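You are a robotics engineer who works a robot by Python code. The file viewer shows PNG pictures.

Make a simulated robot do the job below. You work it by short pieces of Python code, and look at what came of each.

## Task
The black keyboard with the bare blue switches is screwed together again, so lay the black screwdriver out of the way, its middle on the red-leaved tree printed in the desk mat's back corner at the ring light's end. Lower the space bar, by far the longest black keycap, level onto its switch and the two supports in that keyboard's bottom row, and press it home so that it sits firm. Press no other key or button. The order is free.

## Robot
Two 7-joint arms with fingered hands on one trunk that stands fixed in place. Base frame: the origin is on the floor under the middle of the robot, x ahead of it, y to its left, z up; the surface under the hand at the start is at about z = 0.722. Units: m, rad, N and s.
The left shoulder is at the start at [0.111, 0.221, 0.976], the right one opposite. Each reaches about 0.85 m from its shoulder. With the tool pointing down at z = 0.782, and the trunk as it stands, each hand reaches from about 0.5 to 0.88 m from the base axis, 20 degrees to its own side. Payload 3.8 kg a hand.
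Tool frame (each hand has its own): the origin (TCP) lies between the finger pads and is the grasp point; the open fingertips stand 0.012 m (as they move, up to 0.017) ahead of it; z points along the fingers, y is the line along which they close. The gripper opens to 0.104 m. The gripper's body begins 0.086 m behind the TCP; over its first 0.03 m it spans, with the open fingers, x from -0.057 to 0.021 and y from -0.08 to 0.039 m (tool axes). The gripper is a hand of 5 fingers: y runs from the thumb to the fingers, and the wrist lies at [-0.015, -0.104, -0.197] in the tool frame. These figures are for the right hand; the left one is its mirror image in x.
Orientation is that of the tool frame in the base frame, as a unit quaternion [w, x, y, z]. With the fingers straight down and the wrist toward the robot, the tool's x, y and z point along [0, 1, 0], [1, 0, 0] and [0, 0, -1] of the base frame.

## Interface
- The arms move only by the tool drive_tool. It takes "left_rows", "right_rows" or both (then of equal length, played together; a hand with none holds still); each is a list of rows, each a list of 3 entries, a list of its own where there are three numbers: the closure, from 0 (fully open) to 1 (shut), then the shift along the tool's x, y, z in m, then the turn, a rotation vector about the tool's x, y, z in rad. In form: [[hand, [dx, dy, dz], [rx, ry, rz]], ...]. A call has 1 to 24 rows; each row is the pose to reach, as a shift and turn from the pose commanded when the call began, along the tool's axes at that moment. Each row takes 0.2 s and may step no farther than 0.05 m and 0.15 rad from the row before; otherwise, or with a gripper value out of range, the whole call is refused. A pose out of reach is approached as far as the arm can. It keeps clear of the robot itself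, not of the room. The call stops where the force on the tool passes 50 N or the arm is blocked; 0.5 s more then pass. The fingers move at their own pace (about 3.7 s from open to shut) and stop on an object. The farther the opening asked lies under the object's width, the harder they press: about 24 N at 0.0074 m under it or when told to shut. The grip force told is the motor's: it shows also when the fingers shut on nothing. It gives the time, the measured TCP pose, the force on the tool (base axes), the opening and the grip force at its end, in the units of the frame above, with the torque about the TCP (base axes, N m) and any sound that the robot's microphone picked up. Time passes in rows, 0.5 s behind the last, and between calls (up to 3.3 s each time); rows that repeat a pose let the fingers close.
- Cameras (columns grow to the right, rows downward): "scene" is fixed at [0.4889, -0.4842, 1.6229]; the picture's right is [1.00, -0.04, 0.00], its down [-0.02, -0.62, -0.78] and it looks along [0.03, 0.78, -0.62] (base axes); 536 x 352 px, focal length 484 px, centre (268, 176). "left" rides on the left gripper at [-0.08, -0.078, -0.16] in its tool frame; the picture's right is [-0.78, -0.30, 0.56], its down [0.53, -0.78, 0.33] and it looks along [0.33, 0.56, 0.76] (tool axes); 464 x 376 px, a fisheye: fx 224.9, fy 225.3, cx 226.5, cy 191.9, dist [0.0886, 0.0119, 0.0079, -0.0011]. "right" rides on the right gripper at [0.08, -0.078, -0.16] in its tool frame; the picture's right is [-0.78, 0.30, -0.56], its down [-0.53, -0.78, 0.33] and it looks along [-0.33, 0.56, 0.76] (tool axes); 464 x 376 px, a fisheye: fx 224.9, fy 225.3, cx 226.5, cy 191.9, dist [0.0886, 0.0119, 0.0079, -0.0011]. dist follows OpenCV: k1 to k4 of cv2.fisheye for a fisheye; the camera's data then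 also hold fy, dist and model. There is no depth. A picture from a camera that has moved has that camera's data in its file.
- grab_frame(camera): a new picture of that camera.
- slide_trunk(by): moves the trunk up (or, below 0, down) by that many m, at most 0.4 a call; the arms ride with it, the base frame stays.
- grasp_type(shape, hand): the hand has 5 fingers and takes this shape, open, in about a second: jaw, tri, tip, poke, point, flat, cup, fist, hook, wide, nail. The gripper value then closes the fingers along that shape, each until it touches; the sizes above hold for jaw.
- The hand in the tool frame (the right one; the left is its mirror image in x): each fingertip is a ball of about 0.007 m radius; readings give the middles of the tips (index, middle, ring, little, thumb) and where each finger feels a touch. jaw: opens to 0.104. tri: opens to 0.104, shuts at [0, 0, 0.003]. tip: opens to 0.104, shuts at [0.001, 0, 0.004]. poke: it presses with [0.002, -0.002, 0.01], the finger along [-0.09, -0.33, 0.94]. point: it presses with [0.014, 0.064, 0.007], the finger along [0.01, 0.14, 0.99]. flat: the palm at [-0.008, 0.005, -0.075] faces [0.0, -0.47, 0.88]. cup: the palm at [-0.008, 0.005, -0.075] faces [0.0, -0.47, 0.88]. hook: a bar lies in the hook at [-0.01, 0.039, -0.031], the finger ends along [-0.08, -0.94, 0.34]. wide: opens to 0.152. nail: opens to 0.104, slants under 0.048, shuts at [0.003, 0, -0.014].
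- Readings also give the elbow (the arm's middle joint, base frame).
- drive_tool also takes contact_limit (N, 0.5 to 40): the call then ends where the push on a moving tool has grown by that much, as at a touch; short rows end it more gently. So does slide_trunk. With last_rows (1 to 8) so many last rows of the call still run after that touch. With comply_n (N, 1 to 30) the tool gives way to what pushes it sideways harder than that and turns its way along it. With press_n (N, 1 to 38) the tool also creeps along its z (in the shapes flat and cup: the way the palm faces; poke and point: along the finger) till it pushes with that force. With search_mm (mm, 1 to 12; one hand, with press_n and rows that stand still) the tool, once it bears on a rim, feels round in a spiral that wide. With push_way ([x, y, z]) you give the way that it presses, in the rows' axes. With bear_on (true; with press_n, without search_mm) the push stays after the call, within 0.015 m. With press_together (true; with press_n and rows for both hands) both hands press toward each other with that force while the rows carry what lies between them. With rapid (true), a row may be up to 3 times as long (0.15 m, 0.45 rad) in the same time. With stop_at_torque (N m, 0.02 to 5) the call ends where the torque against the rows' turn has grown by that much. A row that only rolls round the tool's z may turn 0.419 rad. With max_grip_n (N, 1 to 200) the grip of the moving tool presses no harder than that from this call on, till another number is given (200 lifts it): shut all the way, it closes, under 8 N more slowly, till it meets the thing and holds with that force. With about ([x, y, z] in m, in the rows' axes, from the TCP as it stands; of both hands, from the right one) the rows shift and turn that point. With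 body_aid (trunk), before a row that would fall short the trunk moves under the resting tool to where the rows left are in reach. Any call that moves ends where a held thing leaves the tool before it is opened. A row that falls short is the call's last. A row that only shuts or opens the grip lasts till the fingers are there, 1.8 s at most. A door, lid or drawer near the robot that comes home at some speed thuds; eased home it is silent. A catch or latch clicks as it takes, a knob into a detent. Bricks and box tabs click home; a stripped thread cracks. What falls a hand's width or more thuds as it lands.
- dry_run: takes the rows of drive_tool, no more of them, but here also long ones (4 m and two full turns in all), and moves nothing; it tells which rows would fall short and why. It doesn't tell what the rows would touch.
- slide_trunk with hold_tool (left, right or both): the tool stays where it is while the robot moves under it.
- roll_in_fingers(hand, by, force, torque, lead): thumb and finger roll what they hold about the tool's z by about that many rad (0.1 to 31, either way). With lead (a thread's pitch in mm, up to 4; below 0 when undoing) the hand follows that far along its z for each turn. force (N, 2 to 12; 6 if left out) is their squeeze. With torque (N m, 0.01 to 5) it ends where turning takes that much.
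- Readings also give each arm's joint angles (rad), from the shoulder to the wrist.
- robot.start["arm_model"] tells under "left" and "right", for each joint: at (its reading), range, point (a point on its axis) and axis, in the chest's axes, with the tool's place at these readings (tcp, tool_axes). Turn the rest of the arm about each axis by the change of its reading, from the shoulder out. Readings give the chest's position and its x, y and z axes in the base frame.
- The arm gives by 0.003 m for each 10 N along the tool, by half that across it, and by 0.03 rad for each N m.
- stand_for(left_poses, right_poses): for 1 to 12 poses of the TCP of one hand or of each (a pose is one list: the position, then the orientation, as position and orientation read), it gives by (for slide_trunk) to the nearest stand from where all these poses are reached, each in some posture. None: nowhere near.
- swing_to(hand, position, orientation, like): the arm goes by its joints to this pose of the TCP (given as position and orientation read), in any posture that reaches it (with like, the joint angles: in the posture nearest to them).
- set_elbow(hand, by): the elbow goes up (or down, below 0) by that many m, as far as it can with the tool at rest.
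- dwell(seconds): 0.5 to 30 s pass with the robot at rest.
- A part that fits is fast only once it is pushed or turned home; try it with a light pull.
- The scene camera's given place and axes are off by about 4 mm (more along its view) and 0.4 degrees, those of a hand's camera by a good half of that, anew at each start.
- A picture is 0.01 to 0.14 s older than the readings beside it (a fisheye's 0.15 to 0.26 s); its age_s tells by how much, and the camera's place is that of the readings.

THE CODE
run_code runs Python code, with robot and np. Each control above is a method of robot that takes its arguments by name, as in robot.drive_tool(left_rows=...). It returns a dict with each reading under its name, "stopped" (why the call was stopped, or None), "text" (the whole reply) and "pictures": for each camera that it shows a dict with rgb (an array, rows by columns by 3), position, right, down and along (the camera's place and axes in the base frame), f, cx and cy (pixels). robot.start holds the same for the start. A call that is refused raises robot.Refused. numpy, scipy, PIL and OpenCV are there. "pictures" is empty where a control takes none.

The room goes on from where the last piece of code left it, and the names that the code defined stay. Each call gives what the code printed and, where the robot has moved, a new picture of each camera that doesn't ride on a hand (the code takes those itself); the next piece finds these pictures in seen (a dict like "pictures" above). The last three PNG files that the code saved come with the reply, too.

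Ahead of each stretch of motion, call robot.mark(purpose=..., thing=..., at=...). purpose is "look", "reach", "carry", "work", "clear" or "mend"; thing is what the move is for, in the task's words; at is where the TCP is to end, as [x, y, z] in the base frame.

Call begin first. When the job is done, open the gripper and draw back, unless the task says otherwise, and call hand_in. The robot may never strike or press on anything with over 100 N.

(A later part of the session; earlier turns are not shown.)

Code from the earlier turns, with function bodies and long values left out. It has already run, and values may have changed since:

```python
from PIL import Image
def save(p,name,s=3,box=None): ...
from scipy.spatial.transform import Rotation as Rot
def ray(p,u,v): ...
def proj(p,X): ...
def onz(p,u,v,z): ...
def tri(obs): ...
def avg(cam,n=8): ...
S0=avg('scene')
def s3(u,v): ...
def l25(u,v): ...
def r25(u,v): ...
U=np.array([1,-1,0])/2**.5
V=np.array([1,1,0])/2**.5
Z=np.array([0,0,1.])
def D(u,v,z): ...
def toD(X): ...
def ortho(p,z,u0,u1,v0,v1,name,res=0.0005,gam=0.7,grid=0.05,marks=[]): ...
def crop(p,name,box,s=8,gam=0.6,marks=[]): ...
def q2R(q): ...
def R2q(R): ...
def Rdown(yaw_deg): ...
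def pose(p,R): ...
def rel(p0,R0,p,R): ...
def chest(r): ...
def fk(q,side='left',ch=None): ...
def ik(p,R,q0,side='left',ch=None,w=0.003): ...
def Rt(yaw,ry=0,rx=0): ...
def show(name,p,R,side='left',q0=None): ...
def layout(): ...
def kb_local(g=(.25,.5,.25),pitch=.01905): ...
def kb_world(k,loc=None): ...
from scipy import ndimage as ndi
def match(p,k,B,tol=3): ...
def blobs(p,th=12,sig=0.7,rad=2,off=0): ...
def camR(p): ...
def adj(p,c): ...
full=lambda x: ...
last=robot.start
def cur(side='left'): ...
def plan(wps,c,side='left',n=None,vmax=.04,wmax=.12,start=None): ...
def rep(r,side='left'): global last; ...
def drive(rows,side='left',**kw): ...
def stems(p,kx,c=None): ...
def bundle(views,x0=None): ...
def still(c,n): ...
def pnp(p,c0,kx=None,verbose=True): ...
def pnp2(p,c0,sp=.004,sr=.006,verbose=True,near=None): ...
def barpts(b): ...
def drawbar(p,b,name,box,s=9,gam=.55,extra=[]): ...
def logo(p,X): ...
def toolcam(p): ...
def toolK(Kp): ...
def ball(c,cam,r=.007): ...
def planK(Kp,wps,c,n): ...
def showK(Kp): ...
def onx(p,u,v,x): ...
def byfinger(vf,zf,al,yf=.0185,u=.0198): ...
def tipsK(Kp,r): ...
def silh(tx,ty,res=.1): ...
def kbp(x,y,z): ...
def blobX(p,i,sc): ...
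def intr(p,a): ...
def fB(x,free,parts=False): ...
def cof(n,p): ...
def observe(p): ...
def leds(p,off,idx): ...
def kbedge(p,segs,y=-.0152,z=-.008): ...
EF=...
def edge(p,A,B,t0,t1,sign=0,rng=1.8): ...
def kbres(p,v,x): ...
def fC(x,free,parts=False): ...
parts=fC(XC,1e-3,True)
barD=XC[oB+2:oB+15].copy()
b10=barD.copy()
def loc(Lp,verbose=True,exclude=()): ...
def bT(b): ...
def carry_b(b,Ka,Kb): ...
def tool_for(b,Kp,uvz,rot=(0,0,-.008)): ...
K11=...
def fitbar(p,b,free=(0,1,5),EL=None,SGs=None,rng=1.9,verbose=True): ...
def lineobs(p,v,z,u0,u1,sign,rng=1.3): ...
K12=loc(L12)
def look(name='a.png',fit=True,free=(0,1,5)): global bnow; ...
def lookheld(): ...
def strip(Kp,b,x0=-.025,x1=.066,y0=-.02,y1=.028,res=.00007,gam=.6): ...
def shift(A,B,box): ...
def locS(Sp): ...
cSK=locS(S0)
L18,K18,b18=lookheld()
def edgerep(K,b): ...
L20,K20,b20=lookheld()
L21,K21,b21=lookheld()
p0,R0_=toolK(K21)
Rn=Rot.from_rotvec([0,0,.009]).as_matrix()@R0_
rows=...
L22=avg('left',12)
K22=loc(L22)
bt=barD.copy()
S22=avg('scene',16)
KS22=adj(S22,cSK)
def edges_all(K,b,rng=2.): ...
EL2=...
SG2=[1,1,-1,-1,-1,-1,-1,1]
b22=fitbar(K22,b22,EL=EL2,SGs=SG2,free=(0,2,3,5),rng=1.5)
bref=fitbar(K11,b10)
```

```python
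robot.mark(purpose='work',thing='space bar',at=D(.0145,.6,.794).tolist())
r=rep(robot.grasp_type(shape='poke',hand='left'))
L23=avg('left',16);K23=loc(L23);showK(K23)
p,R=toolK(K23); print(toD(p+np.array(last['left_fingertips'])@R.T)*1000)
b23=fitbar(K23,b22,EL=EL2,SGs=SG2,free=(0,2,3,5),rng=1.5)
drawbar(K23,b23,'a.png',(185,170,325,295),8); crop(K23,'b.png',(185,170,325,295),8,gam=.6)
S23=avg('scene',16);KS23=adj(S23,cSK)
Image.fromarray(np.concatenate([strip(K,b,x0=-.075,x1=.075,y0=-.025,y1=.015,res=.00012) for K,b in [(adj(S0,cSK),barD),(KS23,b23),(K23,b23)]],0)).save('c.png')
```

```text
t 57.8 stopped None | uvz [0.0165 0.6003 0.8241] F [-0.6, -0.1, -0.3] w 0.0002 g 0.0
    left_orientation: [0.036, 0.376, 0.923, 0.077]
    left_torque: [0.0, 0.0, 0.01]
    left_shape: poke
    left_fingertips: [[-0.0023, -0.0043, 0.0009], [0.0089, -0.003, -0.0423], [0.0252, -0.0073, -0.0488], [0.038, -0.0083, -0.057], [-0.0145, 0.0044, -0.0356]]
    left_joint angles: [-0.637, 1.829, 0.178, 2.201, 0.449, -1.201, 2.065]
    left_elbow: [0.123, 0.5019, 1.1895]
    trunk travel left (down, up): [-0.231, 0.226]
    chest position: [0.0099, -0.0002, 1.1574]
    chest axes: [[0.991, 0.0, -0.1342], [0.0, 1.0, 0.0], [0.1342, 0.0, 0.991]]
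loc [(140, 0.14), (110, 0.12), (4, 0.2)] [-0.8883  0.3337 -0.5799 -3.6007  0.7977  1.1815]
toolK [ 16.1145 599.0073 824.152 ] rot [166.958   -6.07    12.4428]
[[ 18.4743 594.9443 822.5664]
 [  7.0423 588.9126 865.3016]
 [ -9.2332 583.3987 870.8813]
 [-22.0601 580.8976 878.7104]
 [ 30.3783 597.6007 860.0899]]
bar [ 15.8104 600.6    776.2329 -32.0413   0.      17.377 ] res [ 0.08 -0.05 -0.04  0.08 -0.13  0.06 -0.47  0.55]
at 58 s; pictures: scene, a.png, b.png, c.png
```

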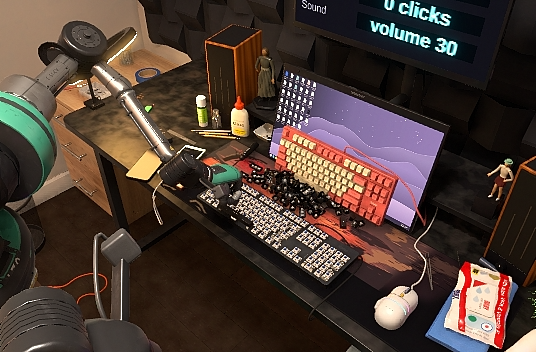

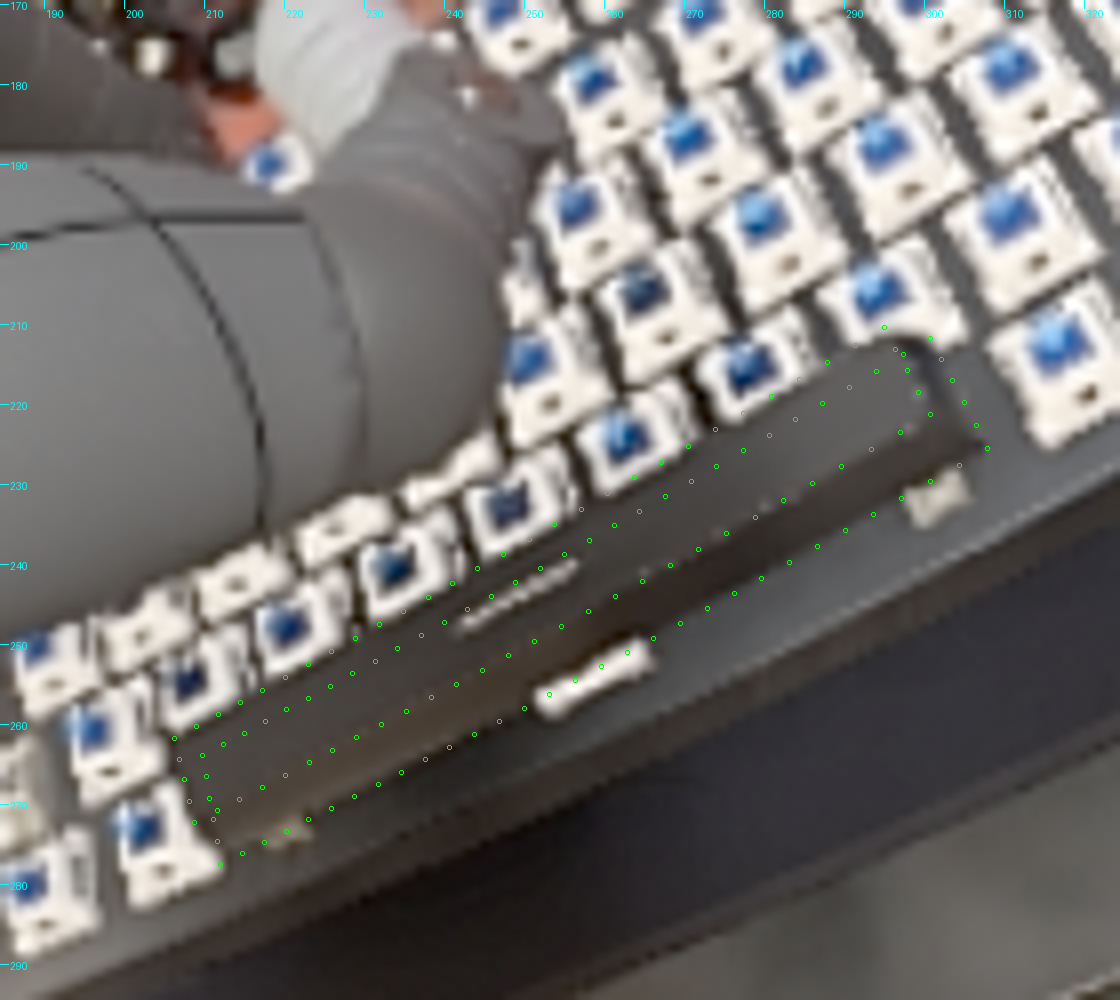

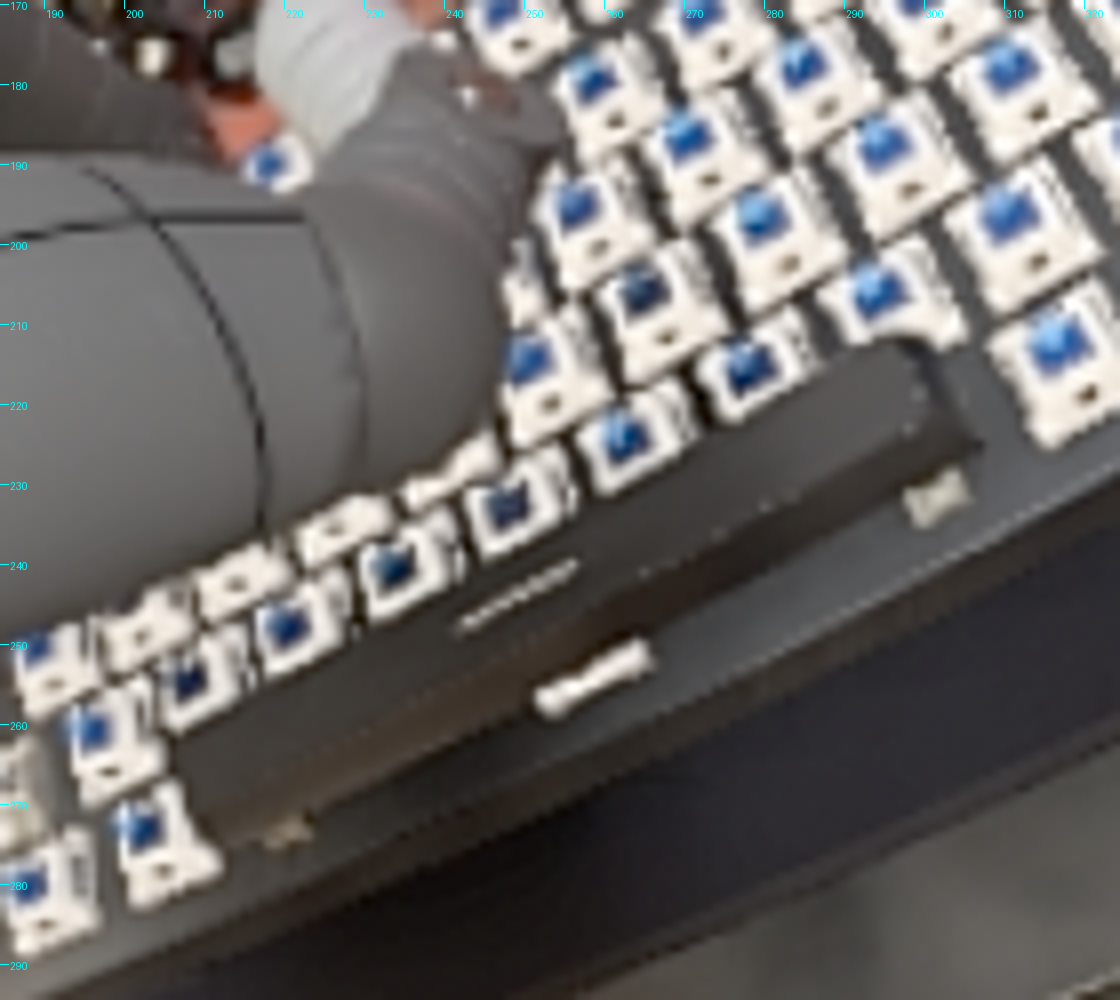

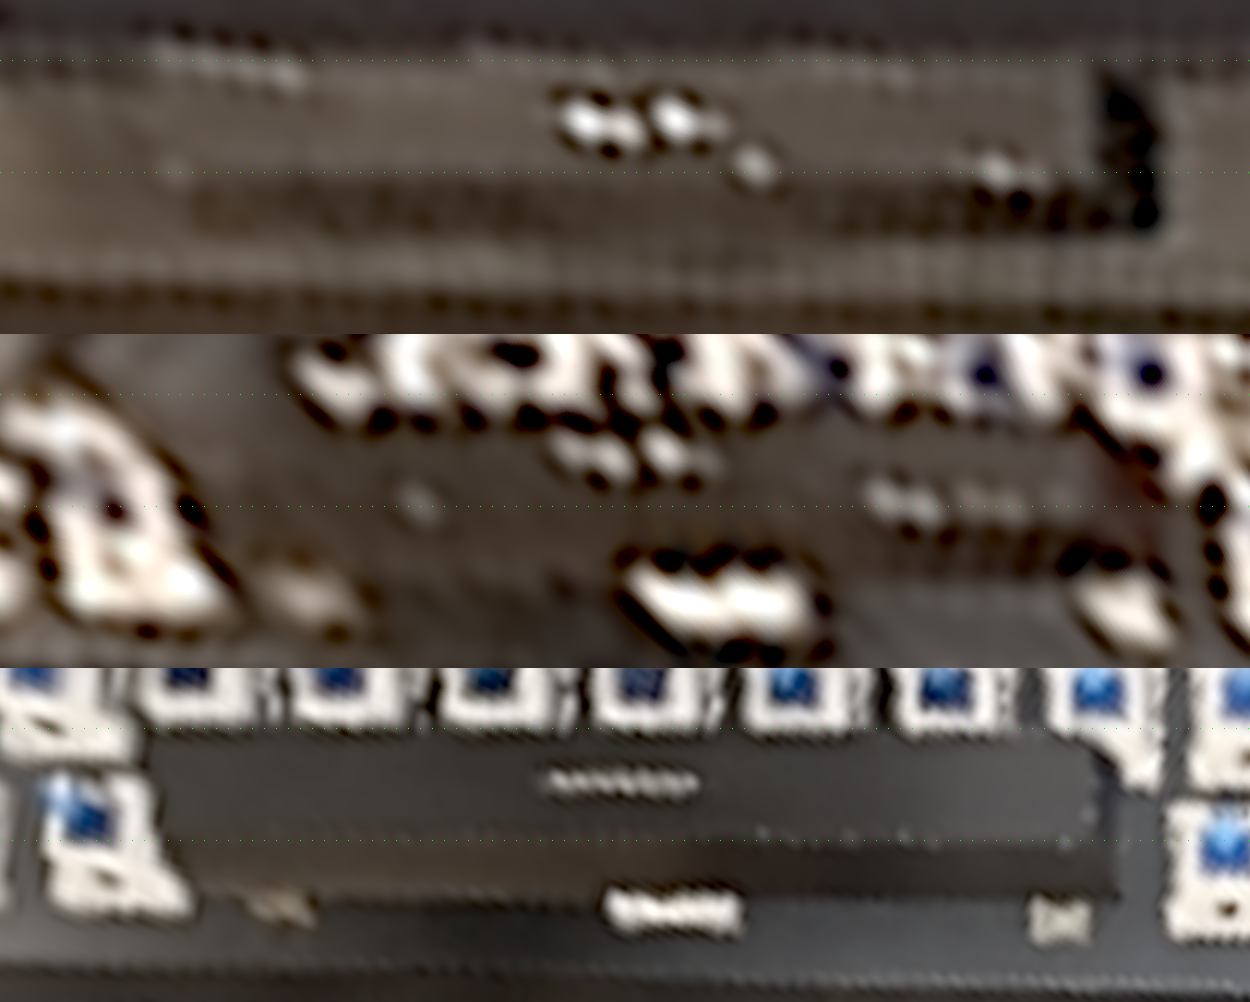

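```python
def logo2(p,b):
    g=((np.asarray(p['rgb'],float)/255)**2.2).mean(2); P_,R_=bT(b); xs=np.arange(-.013,.0131,.0001); ys=np.arange(-.002,.0041,.0001); xx,yy=np.meshgrid(xs,ys)
    X=P_+np.stack([xx,yy,0*xx+b[10]],-1)@R_.T; q=proj(p,X); I=ndi.map_coordinates(g,[q[...,1],q[...,0]],order=3)
    w=np.clip(I-np.median(I)*1.3,0,None); pr=w.sum(0); th=np.percentile(pr,65)*.35; on=xs[pr>th]
    return np.array([(w*xx).sum()/w.sum(),(w*yy).sum()/w.sum(),on[0],on[-1]])*1000
for n in ('K5','K6','K7','K8'): print(n,logo2(parts[n][0],barD))
print('K12',logo2(K12,fitbar(K12,b10,verbose=False)))
print('K23',logo2(K23,b22))
def mm(K,b,a,c,t0,t1,sg,ax,rng=2.2):
    Pp=barpts(b); o=edge(K,Pp[a],Pp[c],t0,t1,sign=sg,rng=rng); X=Pp[a]+o[2]*(Pp[c]-Pp[a]); s=(proj(K,X+.001*ax)-proj(K,X))@o[1]; return round(float(o[3]/s),2)
def report(K,b):
    print('tF',[mm(K,b,'tFL','tFR',t,t+.12,-1,V,1.5) for t in (.04,.16,.28,.6,.72,.84)])
    print('bF',[mm(K,b,'bFL','bFR',t,t+.1,s,V,1.5) for t,s in ((.15,-1),(.25,-1),(.35,-1),(.66,1),(.77,1))])
    print('tB',[mm(K,b,'tBL','tBR',t,t+.07,-1,V) for t in (.01,.16,.32,.48,.65,.81)])
    print('tL',mm(K,b,'tFL','tBL',.05,.65,-1,U,3),'tR',mm(K,b,'tFR','tBR',.1,.8,-1,U),'bR',mm(K,b,'bFR','bBR',.1,.7,1,U,1.2))
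report(K23,b22)
Image.fromarray(np.concatenate([strip(K,b,x0=-.075,x1=.075,y0=-.025,y1=.015,res=.00012) for K,b in [(K23,b22),(K22,b22),(parts['K6'][0],barD)]],0)).save('c.png')
```

```text
K5 [-0.4869 -0.0766 -8.9     8.8   ]
K6 [ 1.2634  0.5113 -9.2     8.7   ]
K7 [ 0.6252  0.5808 -9.      8.7   ]
K8 [ 0.8013  0.6347 -9.2     9.    ]
K12 [ 0.7619  0.7025 -8.3     8.9   ]
K23 [-0.1723  0.6446 -8.5     8.8   ]
tF [-0.39, -0.94, -1.03, 0.08, -0.05, 0.26]
bF [0.5, 0.44, 0.23, -0.08, -0.03]
tB [0.74, 0.5, 0.46, 0.27, 0.17, 0.03]
tL -1.83 tR 0.28 bR -0.83
at 58 s; pictures: c.png
```

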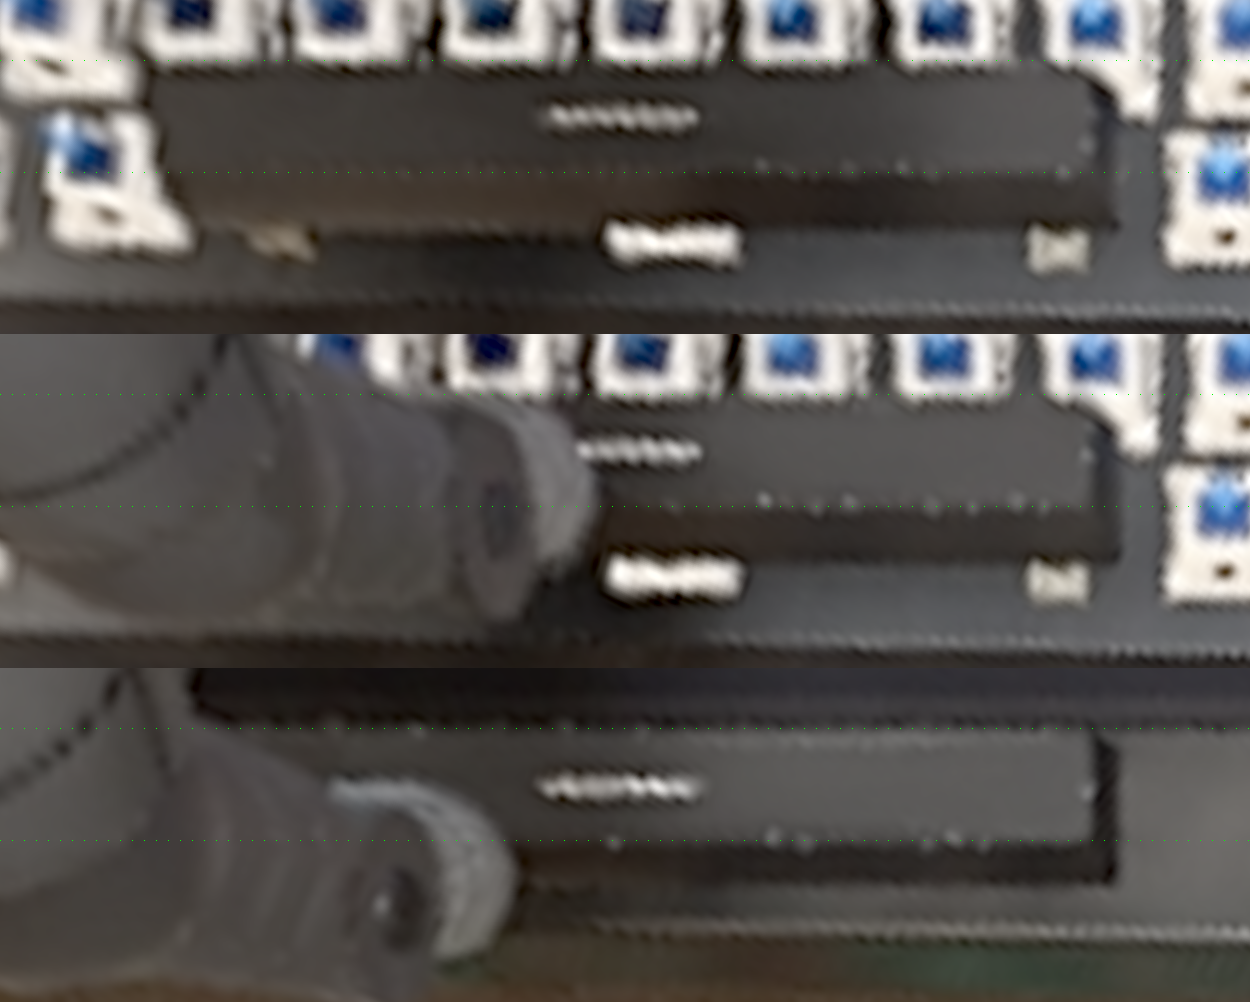

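```python
Rp=Rt(45,0,-12); tipP=np.array([-.002,-.003,.010])
def poke_at(u,v,z): return D(u,v,z)-Rp@tipP,Rp
wp=[poke_at(.0162,.6006,.795),poke_at(.0162,.6006,.779)]
rows=planK(K23,wp,1,12)
print(robot.dry_run(left_rows=rows)['text'])
robot.mark(purpose='work',thing='space bar',at=poke_at(.0162,.6006,.783)[0].tolist())
r=drive(rows,contact_limit=3)
def lookpoke():
    Lp=avg('left',12);Kp=loc(Lp);showK(Kp); p,R=toolK(Kp); print('tip',toD(p+R@np.array(last['left_fingertips'][0]))*1000,[toD(p+R@np.array(t))*1000 for t in (last.get('left_touch') or []) if t is not None])
    crop(Kp,'b.png',(175,160,325,295),7,gam=.6); return Lp,Kp
L24,K24=lookpoke()
bs=barD.copy();bs[:6]=[.0162,.6006,.777,0,0,-.008]
Image.fromarray(np.concatenate([strip(K,bs,x0=-.075,x1=.075,y0=-.03,y1=.015,res=.00012) for K in (K23,K24)],0)).save('c.png')
```

```text
every row is in reach
left fingertips at the last pose, as now bent (base frame): [[0.436, 0.41, 0.787], [0.421, 0.412, 0.829], [0.406, 0.42, 0.835], [0.395, 0.428, 0.842], [0.444, 0.401, 0.824]]
t 60.8 stopped stopped in row 12 (left hand): the force on the tool changed by as much as was asked; the commanded pose now lies on the row's line, as far along as the tool got | uvz [0.0153 0.6013 0.7918] F [1.7, -0.1, 2.2] w 0.0002 g 0.1
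    left_orientation: [0.041, 0.378, 0.92, 0.098]
    left_torque: [0.0, -0.01, 0.0]
    left_shape: poke
    left_fingertips: [[-0.0015, -0.0004, 0.0029], [0.0086, -0.0044, -0.047], [0.025, -0.0066, -0.055], [0.0374, -0.008, -0.0616], [-0.0061, -0.0032, -0.0408]]
    left_touch: [[-0.0012, 0.0016, 0.0099], -, -, -, -]
    left_joint angles: [-0.853, 1.925, 0.257, 2.143, 0.346, -1.189, 2.232]
    left_elbow: [0.156, 0.4907, 1.1902]
    left joints allow a turn about the tool's z of: [6.283, -1.222]
    trunk travel left (down, up): [-0.231, 0.226]
    chest position: [0.01, -0.0002, 1.1574]
    chest axes: [[0.991, 0.0, -0.1342], [0.0, 1.0, 0.0], [0.1342, 0.0, 0.991]]
    heard: snap, click
    stopped in row 12 (left hand): the force on the tool changed by as much as was asked; the commanded pose now lies on the row's line, as far along as the tool got
loc [(132, 0.13), (122, 0.08), (4, 0.04)] [ 0.3616  0.7221 -0.3966 -2.3573 -1.5486  0.102 ]
toolK [ 14.866  601.9089 792.5481] rot [210.942   -1.9323   5.7253]
tip [ 16.3722 602.1332 789.6325] [array([ 16.0696, 605.5529, 783.2056])]
at 61 s; pictures: scene, b.png, c.png
```

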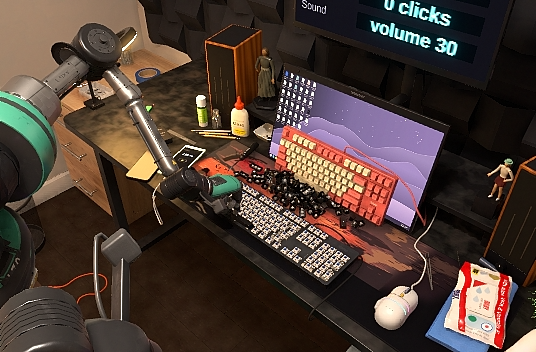

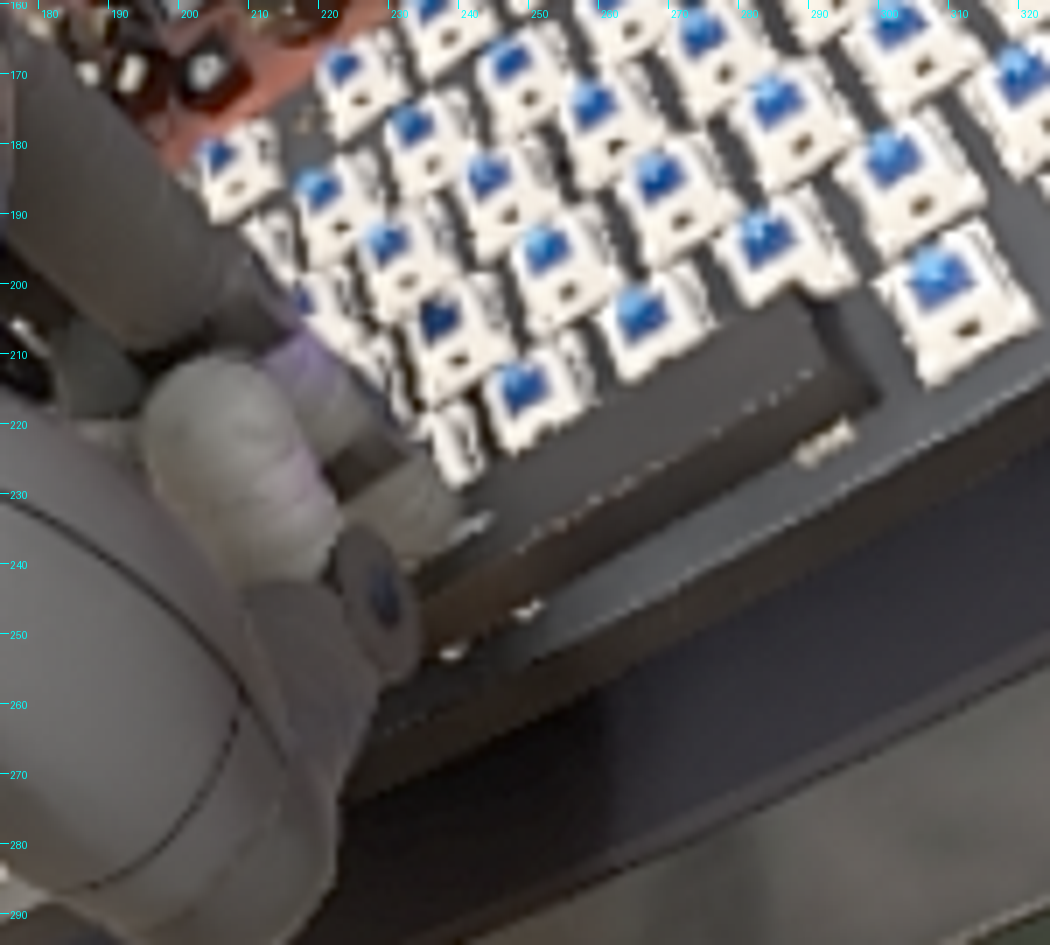

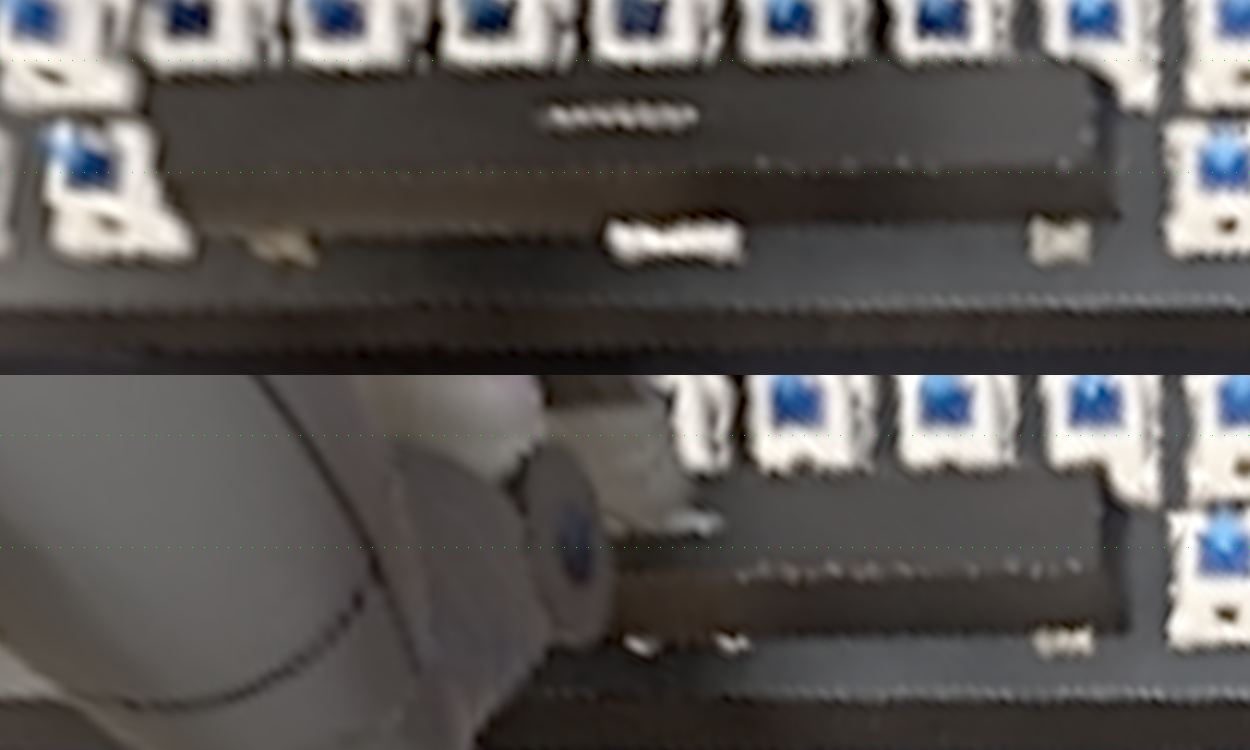

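```python
b24=bs.copy();b24[2]=.772
b24=fitbar(K24,b24,EL=EL2,SGs=SG2,free=(0,2,3,5),rng=1.5)
p0,R0_=toolK(K24)
rows=[[1]+rel(p0,R0_,p0+D(0,-.0012,0),R0_) for i in range(8)]
r=drive(rows,press_n=12,push_way=(R0_.T@-Z).tolist())
L25,K25=lookpoke()
b25=fitbar(K25,b24,EL=EL2,SGs=SG2,free=(0,2,3,5),rng=2)
Image.fromarray(np.concatenate([strip(K,bs,x0=-.075,x1=.075,y0=-.03,y1=.015,res=.00012) for K in (K24,K25)],0)).save('c.png')
```

```text
bar [ 16.1531 600.6    771.1057  22.5437   0.      23.0635] res [ 0.11 -0.1  -0.25  0.3   0.02 -0.04 -0.05  0.05]
t 62.6 stopped None | uvz [0.0155 0.6018 0.7889] F [2.4, 3.7, 11.9] w 0.0002 g 0.2
    left_orientation: [0.045, 0.378, 0.919, 0.102]
    left_mean force: [2.12, 2.94, 10.13]
    left_torque: [0.02, -0.06, -0.04]
    left_shape: poke
    left_fingertips: [[-0.0021, 0.0009, 0.0036], [0.0086, -0.0044, -0.047], [0.025, -0.0066, -0.055], [0.0374, -0.008, -0.0616], [-0.0061, -0.0032, -0.0408]]
    left_touch: [[-0.0002, 0.0011, 0.0078], -, -, -, -]
    left_joint angles: [-0.876, 1.934, 0.267, 2.138, 0.332, -1.194, 2.251]
    left_elbow: [0.1568, 0.4925, 1.1848]
    left joints allow a turn about the tool's z of: [6.283, -1.047]
    trunk travel left (down, up): [-0.231, 0.226]
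    chest position: [0.0072, -0.0017, 1.1585]
    chest axes: [[0.991, 0.0001, -0.1335], [-0.0001, 1.0, 0.0004], [0.1335, -0.0004, 0.991]]
loc [(132, 0.15), (122, 0.12), (4, 0.03)] [-0.3097  0.5883 -0.5552 -1.5377  0.4165  1.1635]
toolK [ 14.9596 601.3378 790.6057] rot [218.8884  -4.081    6.91  ]
tip [ 17.0648 603.0115 787.2971] [array([ 15.1772, 604.1066, 783.2316])]
bar [ 16.2121 600.6    770.996    9.4017   0.      20.9662] res [ 0.1  -0.11 -0.22  0.15  0.11 -0.07  0.05 -0.05]
at 63 s; pictures: scene, b.png, c.png
```

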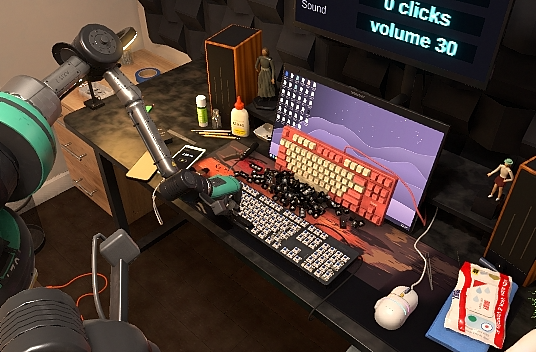

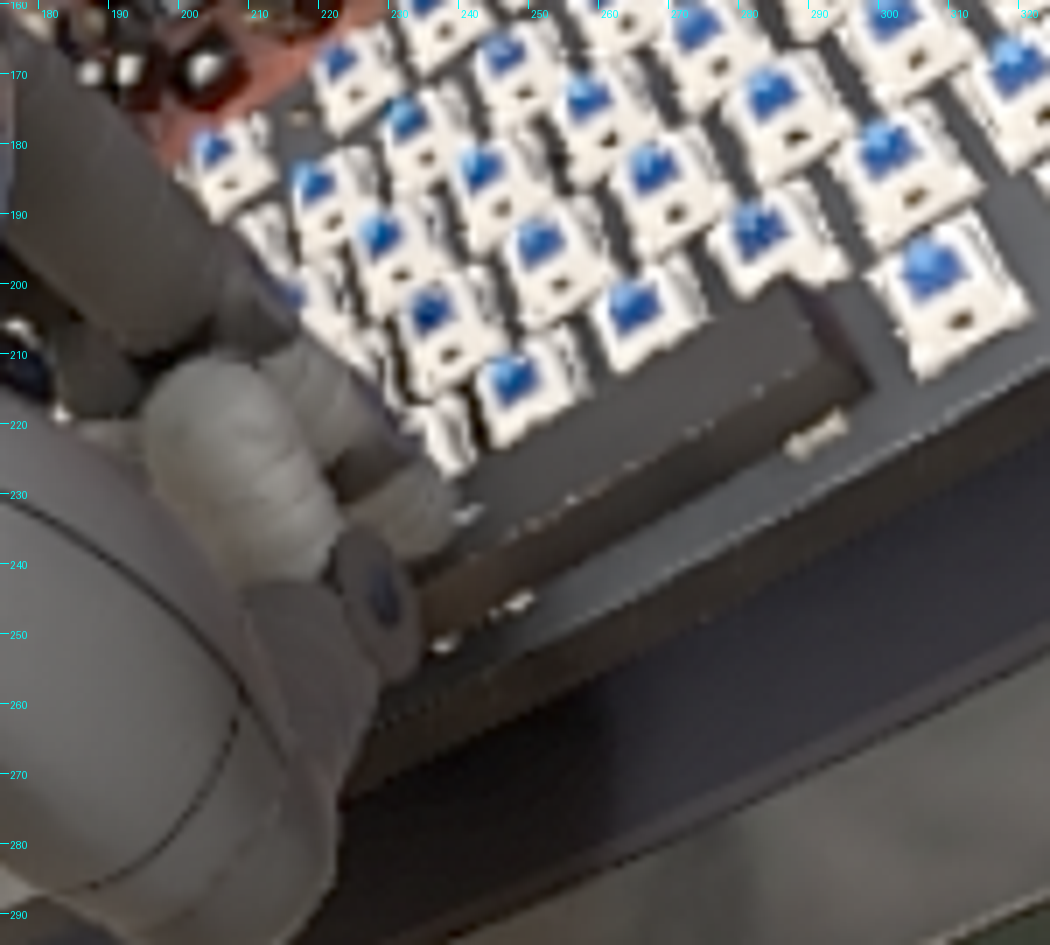

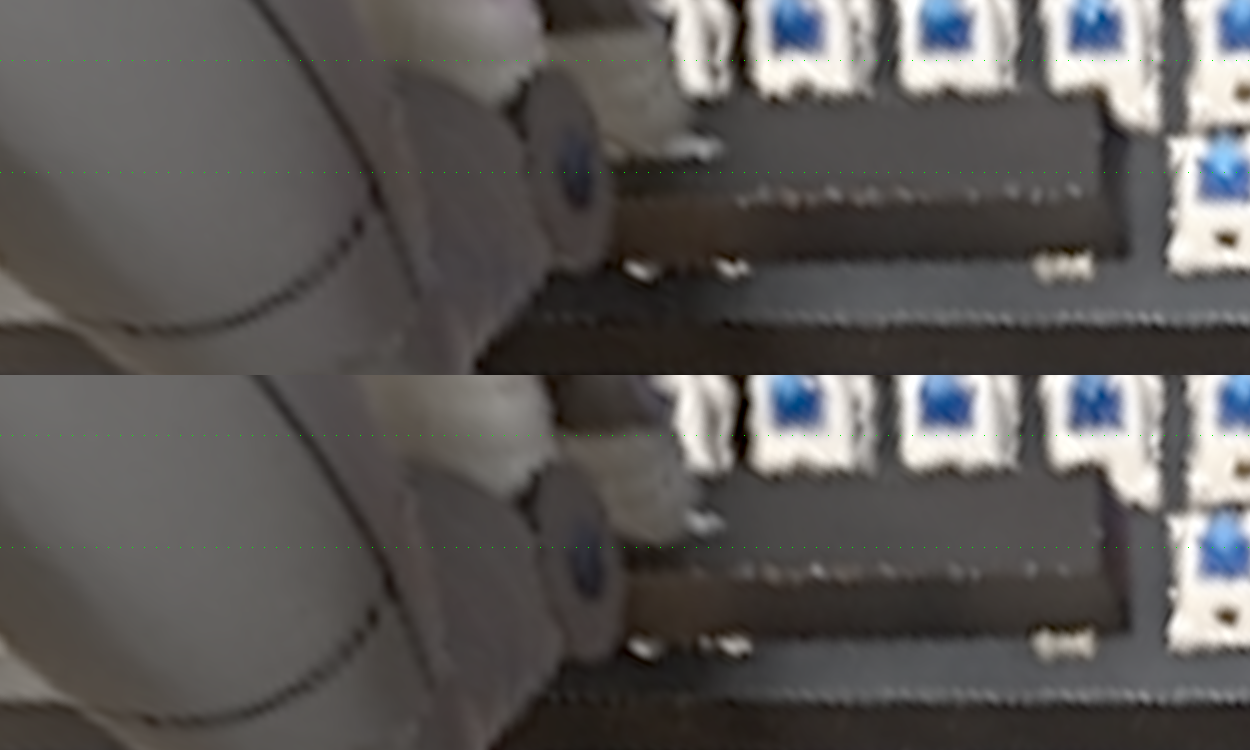

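```python
p0,R0_=toolK(K25)
rows=[[c]+rel(p0,R0_,p0+D(0,.0008,dz),R0_) for c,dz in [(1,.004),(1,.010),(1,.018),(0,.026),(0,.032),(0,.035)]]
robot.mark(purpose='clear',thing='space bar',at=(cur()[0]+D(0,0,.033)).tolist())
r=drive(rows)
L26,K26=lookpoke()
b26=bs.copy();b26[2]=.7757
report(K26,b26);print(logo2(K26,b26));print('before');b_=bs.copy();b_[2]=.7773;report(K23,b_);print(logo2(K23,b_))
Image.fromarray(np.concatenate([strip(K,b26,x0=-.075,x1=.075,y0=-.03,y1=.015,res=.00012) for K in (K23,K26)],0)).save('c.png')
```

```text
t 64.3 stopped None | uvz [0.0156 0.602  0.8183] F [-0.2, 0.2, 0.4] w 0.0002 g 0.2
    left_orientation: [0.041, 0.378, 0.92, 0.097]
    left_torque: [0.0, 0.01, 0.02]
    left_shape: poke
    left_fingertips: [[-0.0031, -0.0025, 0.002], [0.0086, -0.0044, -0.047], [0.025, -0.0066, -0.055], [0.0374, -0.008, -0.0616], [-0.0063, -0.0041, -0.0412]]
    left_joint angles: [-0.7, 1.84, 0.204, 2.199, 0.382, -1.222, 2.11]
    left_elbow: [0.1279, 0.5006, 1.1892]
    left joints allow a turn about the tool's z of: [6.283, -1.222]
    trunk travel left (down, up): [-0.231, 0.226]
    chest position: [0.0086, 0.0003, 1.1586]
    chest axes: [[0.991, 0.0, -0.1342], [0.0, 1.0, 0.0], [0.1342, 0.0, 0.991]]
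loc [(136, 0.12), (118, 0.1), (4, 0.11)] [ 0.0903 -0.9142 -1.0019 -2.9562  1.3878 -0.3527]
toolK [ 14.4214 601.067  819.5542] rot [208.845   -1.9235   6.0963]
tip [ 17.5396 599.0541 817.0872] []
tF [1.77, -0.64, -1.17, 0.22, 0.24, 0.65]
bF [-0.32, 0.0, -0.06, 0.32, 0.47]
tB [1.77, 1.69, 0.09, 0.41, 0.57, 0.84]
tL -3.93 tR 0.47 bR -0.12
[ 1.6809  0.5413 -8.8     9.    ]
before
tF [-1.23, -1.52, -1.43, 0.35, 0.42, 0.97]
bF [-0.24, -0.12, -0.11, 0.24, 0.56]
tB [-0.29, -0.22, 0.06, 0.18, 0.43, 0.59]
tL -2.13 tR 0.35 bR -0.73
[-0.0664  0.5478 -8.4     8.9   ]
at 64 s; pictures: scene, b.png, c.png
```

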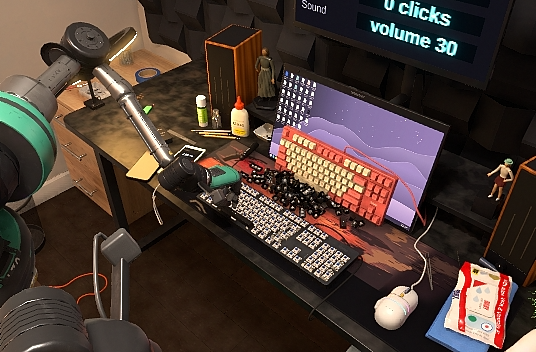

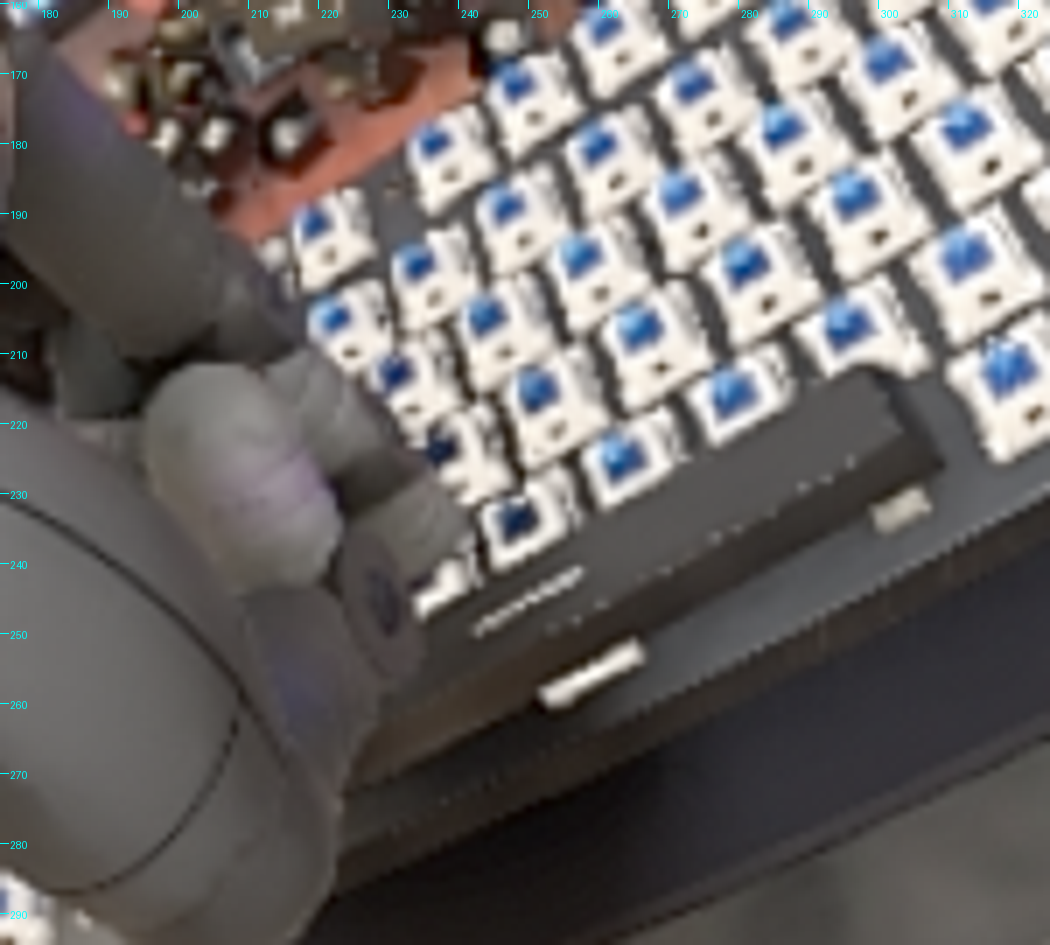

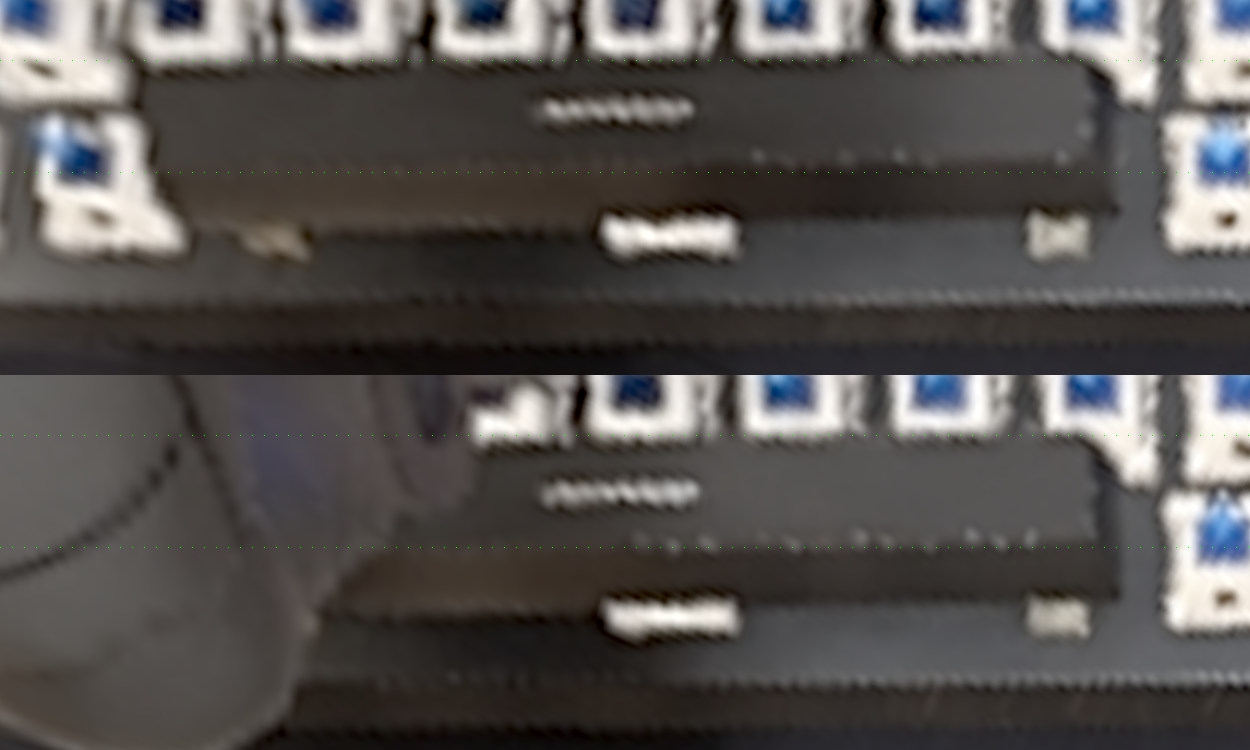

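```python
Rq=Rt(44.6,0,-10.5); pq=D(.0142,.5987,.7907)
robot.mark(purpose='reach',thing='space bar',at=pq.tolist())
r=rep(robot.grasp_type(shape='tri',hand='left'))
L27=avg('left',8);K27=loc(L27);showK(K27)
p0,R0_=toolK(K27); d_,w_=rel(p0,R0_,pq+[0,0,.003],Rq); d_=np.array(d_);w_=np.array(w_)
ts=np.r_[np.linspace(0,.5,17)[1:],[.58,.68,.78,.88,.96,1]]
r=drive([[.82,(d_*t).tolist(),(w_*min(1,2*t)).tolist()] for t in ts],max_grip_n=8,contact_limit=2)
def lookq():
    Lp=avg('left',12);Kp=loc(Lp);showK(Kp);tipsK(Kp,last)
    b=fitbar(Kp,bq,EL=EL2[:2]+EL2[3:7],SGs=SG2[:2]+SG2[3:7],free=(0,2),rng=2.5)
    drawbar(Kp,bq,'a.png',(185,150,315,280),8); return Lp,Kp,b
bq=b26.copy();bq[5]=.002
L28,K28,b28=lookq()
```

```text
t 65.2 stopped None | uvz [0.0158 0.602  0.8183] F [-0.8, 0.2, 0.3] w 0.0933 g 0.0
    left_orientation: [0.041, 0.378, 0.92, 0.097]
    left_torque: [-0.01, 0.03, -0.03]
    left_shape: tri
    left_fingertips: [[-0.0078, 0.0559, 0.004], [0.0103, 0.0518, 0.0033], [0.025, -0.0066, -0.055], [0.0374, -0.008, -0.0616], [0.0003, -0.0555, 0.0025]]
    left_joint angles: [-0.702, 1.84, 0.204, 2.197, 0.382, -1.222, 2.11]
    left_elbow: [0.1279, 0.5006, 1.1892]
    trunk travel left (down, up): [-0.231, 0.226]
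    chest position: [0.0086, 0.0002, 1.1586]
    chest axes: [[0.991, 0.0, -0.1342], [0.0, 1.0, 0.0], [0.1342, 0.0, 0.991]]
loc [(146, 0.15), (124, 0.11), (4, 0.15)] [ 0.2255 -0.9616 -0.8956 -3.8542  1.0907  0.2239]
toolK [ 14.5668 601.1145 819.4542] rot [208.5723  -1.254    5.9835]
t 70.0 stopped None | uvz [0.0153 0.5996 0.7933] F [-0.3, -0.4, 0.7] w 0.0167 g 0.0
    left_orientation: [0.037, 0.387, 0.918, 0.085]
    left_torque: [-0.01, -0.01, 0.0]
    left_shape: tri
    left_fingertips: [[-0.0089, 0.016, 0.0033], [0.0086, 0.0159, 0.0035], [0.025, -0.0066, -0.055], [0.0358, -0.0076, -0.062], [-0.0004, -0.017, 0.0024]]
    left_joint angles: [-0.817, 1.89, 0.244, 2.152, 0.361, -1.166, 2.175]
    left_elbow: [0.1455, 0.4946, 1.1857]
    left joints allow a turn about the tool's z of: [6.283, -1.222]
    trunk travel left (down, up): [-0.231, 0.226]
    chest position: [0.0086, 0.0002, 1.1586]
    chest axes: [[0.991, 0.0, -0.1342], [0.0, 1.0, 0.0], [0.1342, 0.0, 0.991]]
loc [(142, 0.13), (118, 0.1), (4, 0.09)] [-3.0769 -2.4043  0.1005 -3.5661 -0.2443  2.3011]
toolK [ 13.5083 599.6083 796.1204] rot [183.0016  -1.6552 -11.3553]
tips [[ 22.5948 615.8387 795.7927]
 [  5.0953 615.977  795.5672]
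 [ 13.7253 583.3254 790.6669]]
None
bar [ 16.4182 600.6    775.9239   0.       0.       2.    ] res [-0.05  0.   -0.15  0.    0.23  0.  ]
at 70 s; pictures: scene, a.png
```

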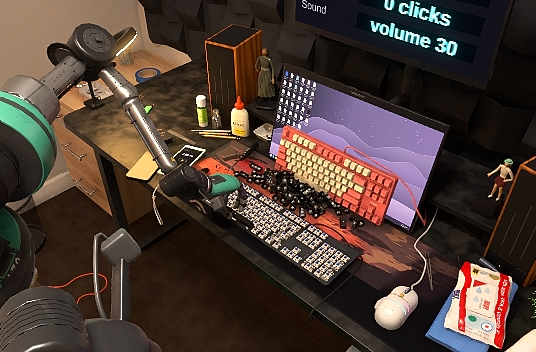

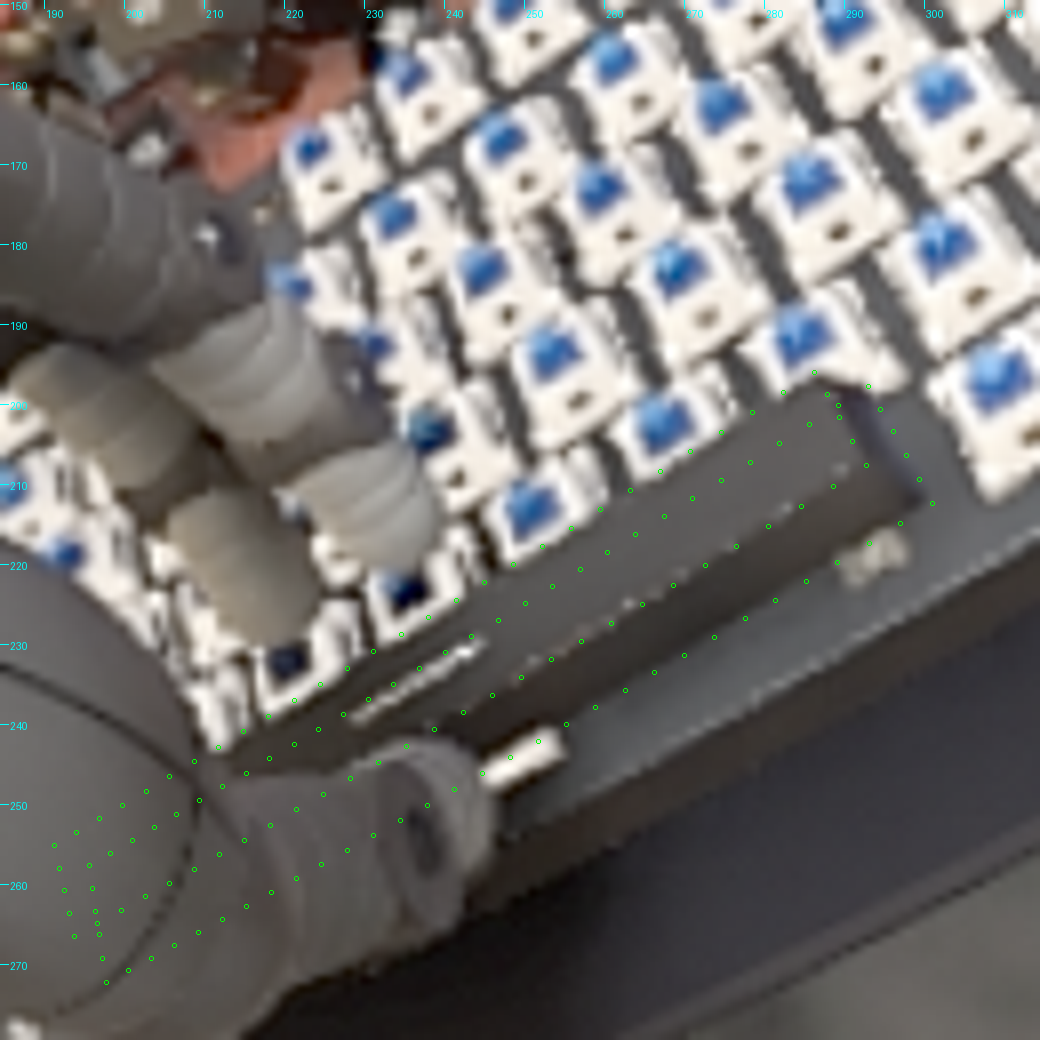

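```python
p0,R0_=toolK(K28)
r=drive([[.82]+rel(p0,R0_,p0+D(.0003*t,-.0008*t,-.0049*t),R0_) for t in (.3,.6,.85,1)],contact_limit=1.5)
L29,K29,b29=lookq()
if toolK(K29)[0][2]<.7916 and not last.get('left_touch'):
    r=drive(still(1,4),max_grip_n=4)
    L30,K30,b30=lookq()
```

```text
t 71.1 stopped None | uvz [0.0153 0.5983 0.7889] F [-0.6, 0.3, 0.3] w 0.0167 g 0.0
    left_orientation: [0.037, 0.387, 0.918, 0.085]
    left_torque: [-0.03, -0.01, 0.02]
    left_shape: tri
    left_fingertips: [[-0.0089, 0.016, 0.0033], [0.0086, 0.0159, 0.0035], [0.025, -0.0066, -0.055], [0.0358, -0.0076, -0.062], [-0.0004, -0.017, 0.0024]]
    left_joint angles: [-0.845, 1.904, 0.255, 2.145, 0.354, -1.164, 2.196]
    left_elbow: [0.1483, 0.496, 1.1849]
    left joints allow a turn about the tool's z of: [6.283, -1.222]
    trunk travel left (down, up): [-0.231, 0.226]
    chest position: [0.0087, 0.0002, 1.1586]
    chest axes: [[0.9909, 0.0, -0.1343], [0.0, 1.0, 0.0], [0.1343, 0.0, 0.9909]]
loc [(140, 0.14), (120, 0.08), (4, 0.05)] [-1.8523 -0.0971 -1.2904 -1.2405  0.547   0.8908]
toolK [ 14.3578 597.8312 790.5626] rot [185.1118  -2.3766 -11.5528]
tips [[ 23.4488 614.0599 790.2756]
 [  5.9495 614.2033 790.0379]
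 [ 14.5745 581.5597 785.0751]]
None
bar [ 16.2816 600.6    775.8381   0.       0.       2.    ] res [ 0.05 -0.08 -0.15 -0.03  0.27  0.  ]
t 72.6 stopped None | uvz [0.0154 0.5986 0.7886] F [0.0, 1.4, -0.2] w 0.0112 g 3.6
    left_orientation: [0.037, 0.387, 0.918, 0.085]
    left_mean force: [0.56, 0.4, 0.15]
    left_torque: [0.0, 0.02, 0.02]
    left_shape: tri
    left_fingertips: [[-0.0087, 0.0135, 0.0036], [0.0091, 0.0134, 0.0039], [0.0253, -0.0071, -0.0615], [0.0356, -0.007, -0.0669], [0.0001, -0.0132, 0.0034]]
    left_touch: [[-0.009, 0.0081, 0.0044], [0.0089, 0.008, 0.0038], -, -, [-0.0001, -0.0073, 0.005]]
    left_joint angles: [-0.846, 1.904, 0.257, 2.143, 0.354, -1.162, 2.196]
    left_elbow: [0.1518, 0.4958, 1.1875]
    left joints allow a turn about the tool's z of: [6.283, -1.222]
    trunk travel left (down, up): [-0.231, 0.226]
    chest position: [0.0086, 0.0003, 1.1586]
    chest axes: [[0.9909, 0.0, -0.1342], [0.0, 1.0, -0.0001], [0.1342, 0.0001, 0.9909]]
loc [(138, 0.17), (118, 0.09), (4, 0.04)] [-1.1918 -0.0279 -0.5966 -2.1312  0.7788  1.7503]
toolK [ 14.5141 598.2983 789.342 ] rot [183.5982  -2.0998 -11.0242]
tips [[ 23.3701 612.1307 788.2766]
 [  5.571  612.2857 787.9442]
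 [ 14.2824 585.9427 783.589 ]]
[[-0.009, 0.0081, 0.0044], [0.0089, 0.008, 0.0038], None, None, [-0.0001, -0.0073, 0.005]]
bar [ 16.5699 600.6    775.5588   0.       0.       2.    ] res [-0.03  0.07 -0.16 -0.04  0.16 -0.  ]
at 73 s; pictures: scene, a.png
```

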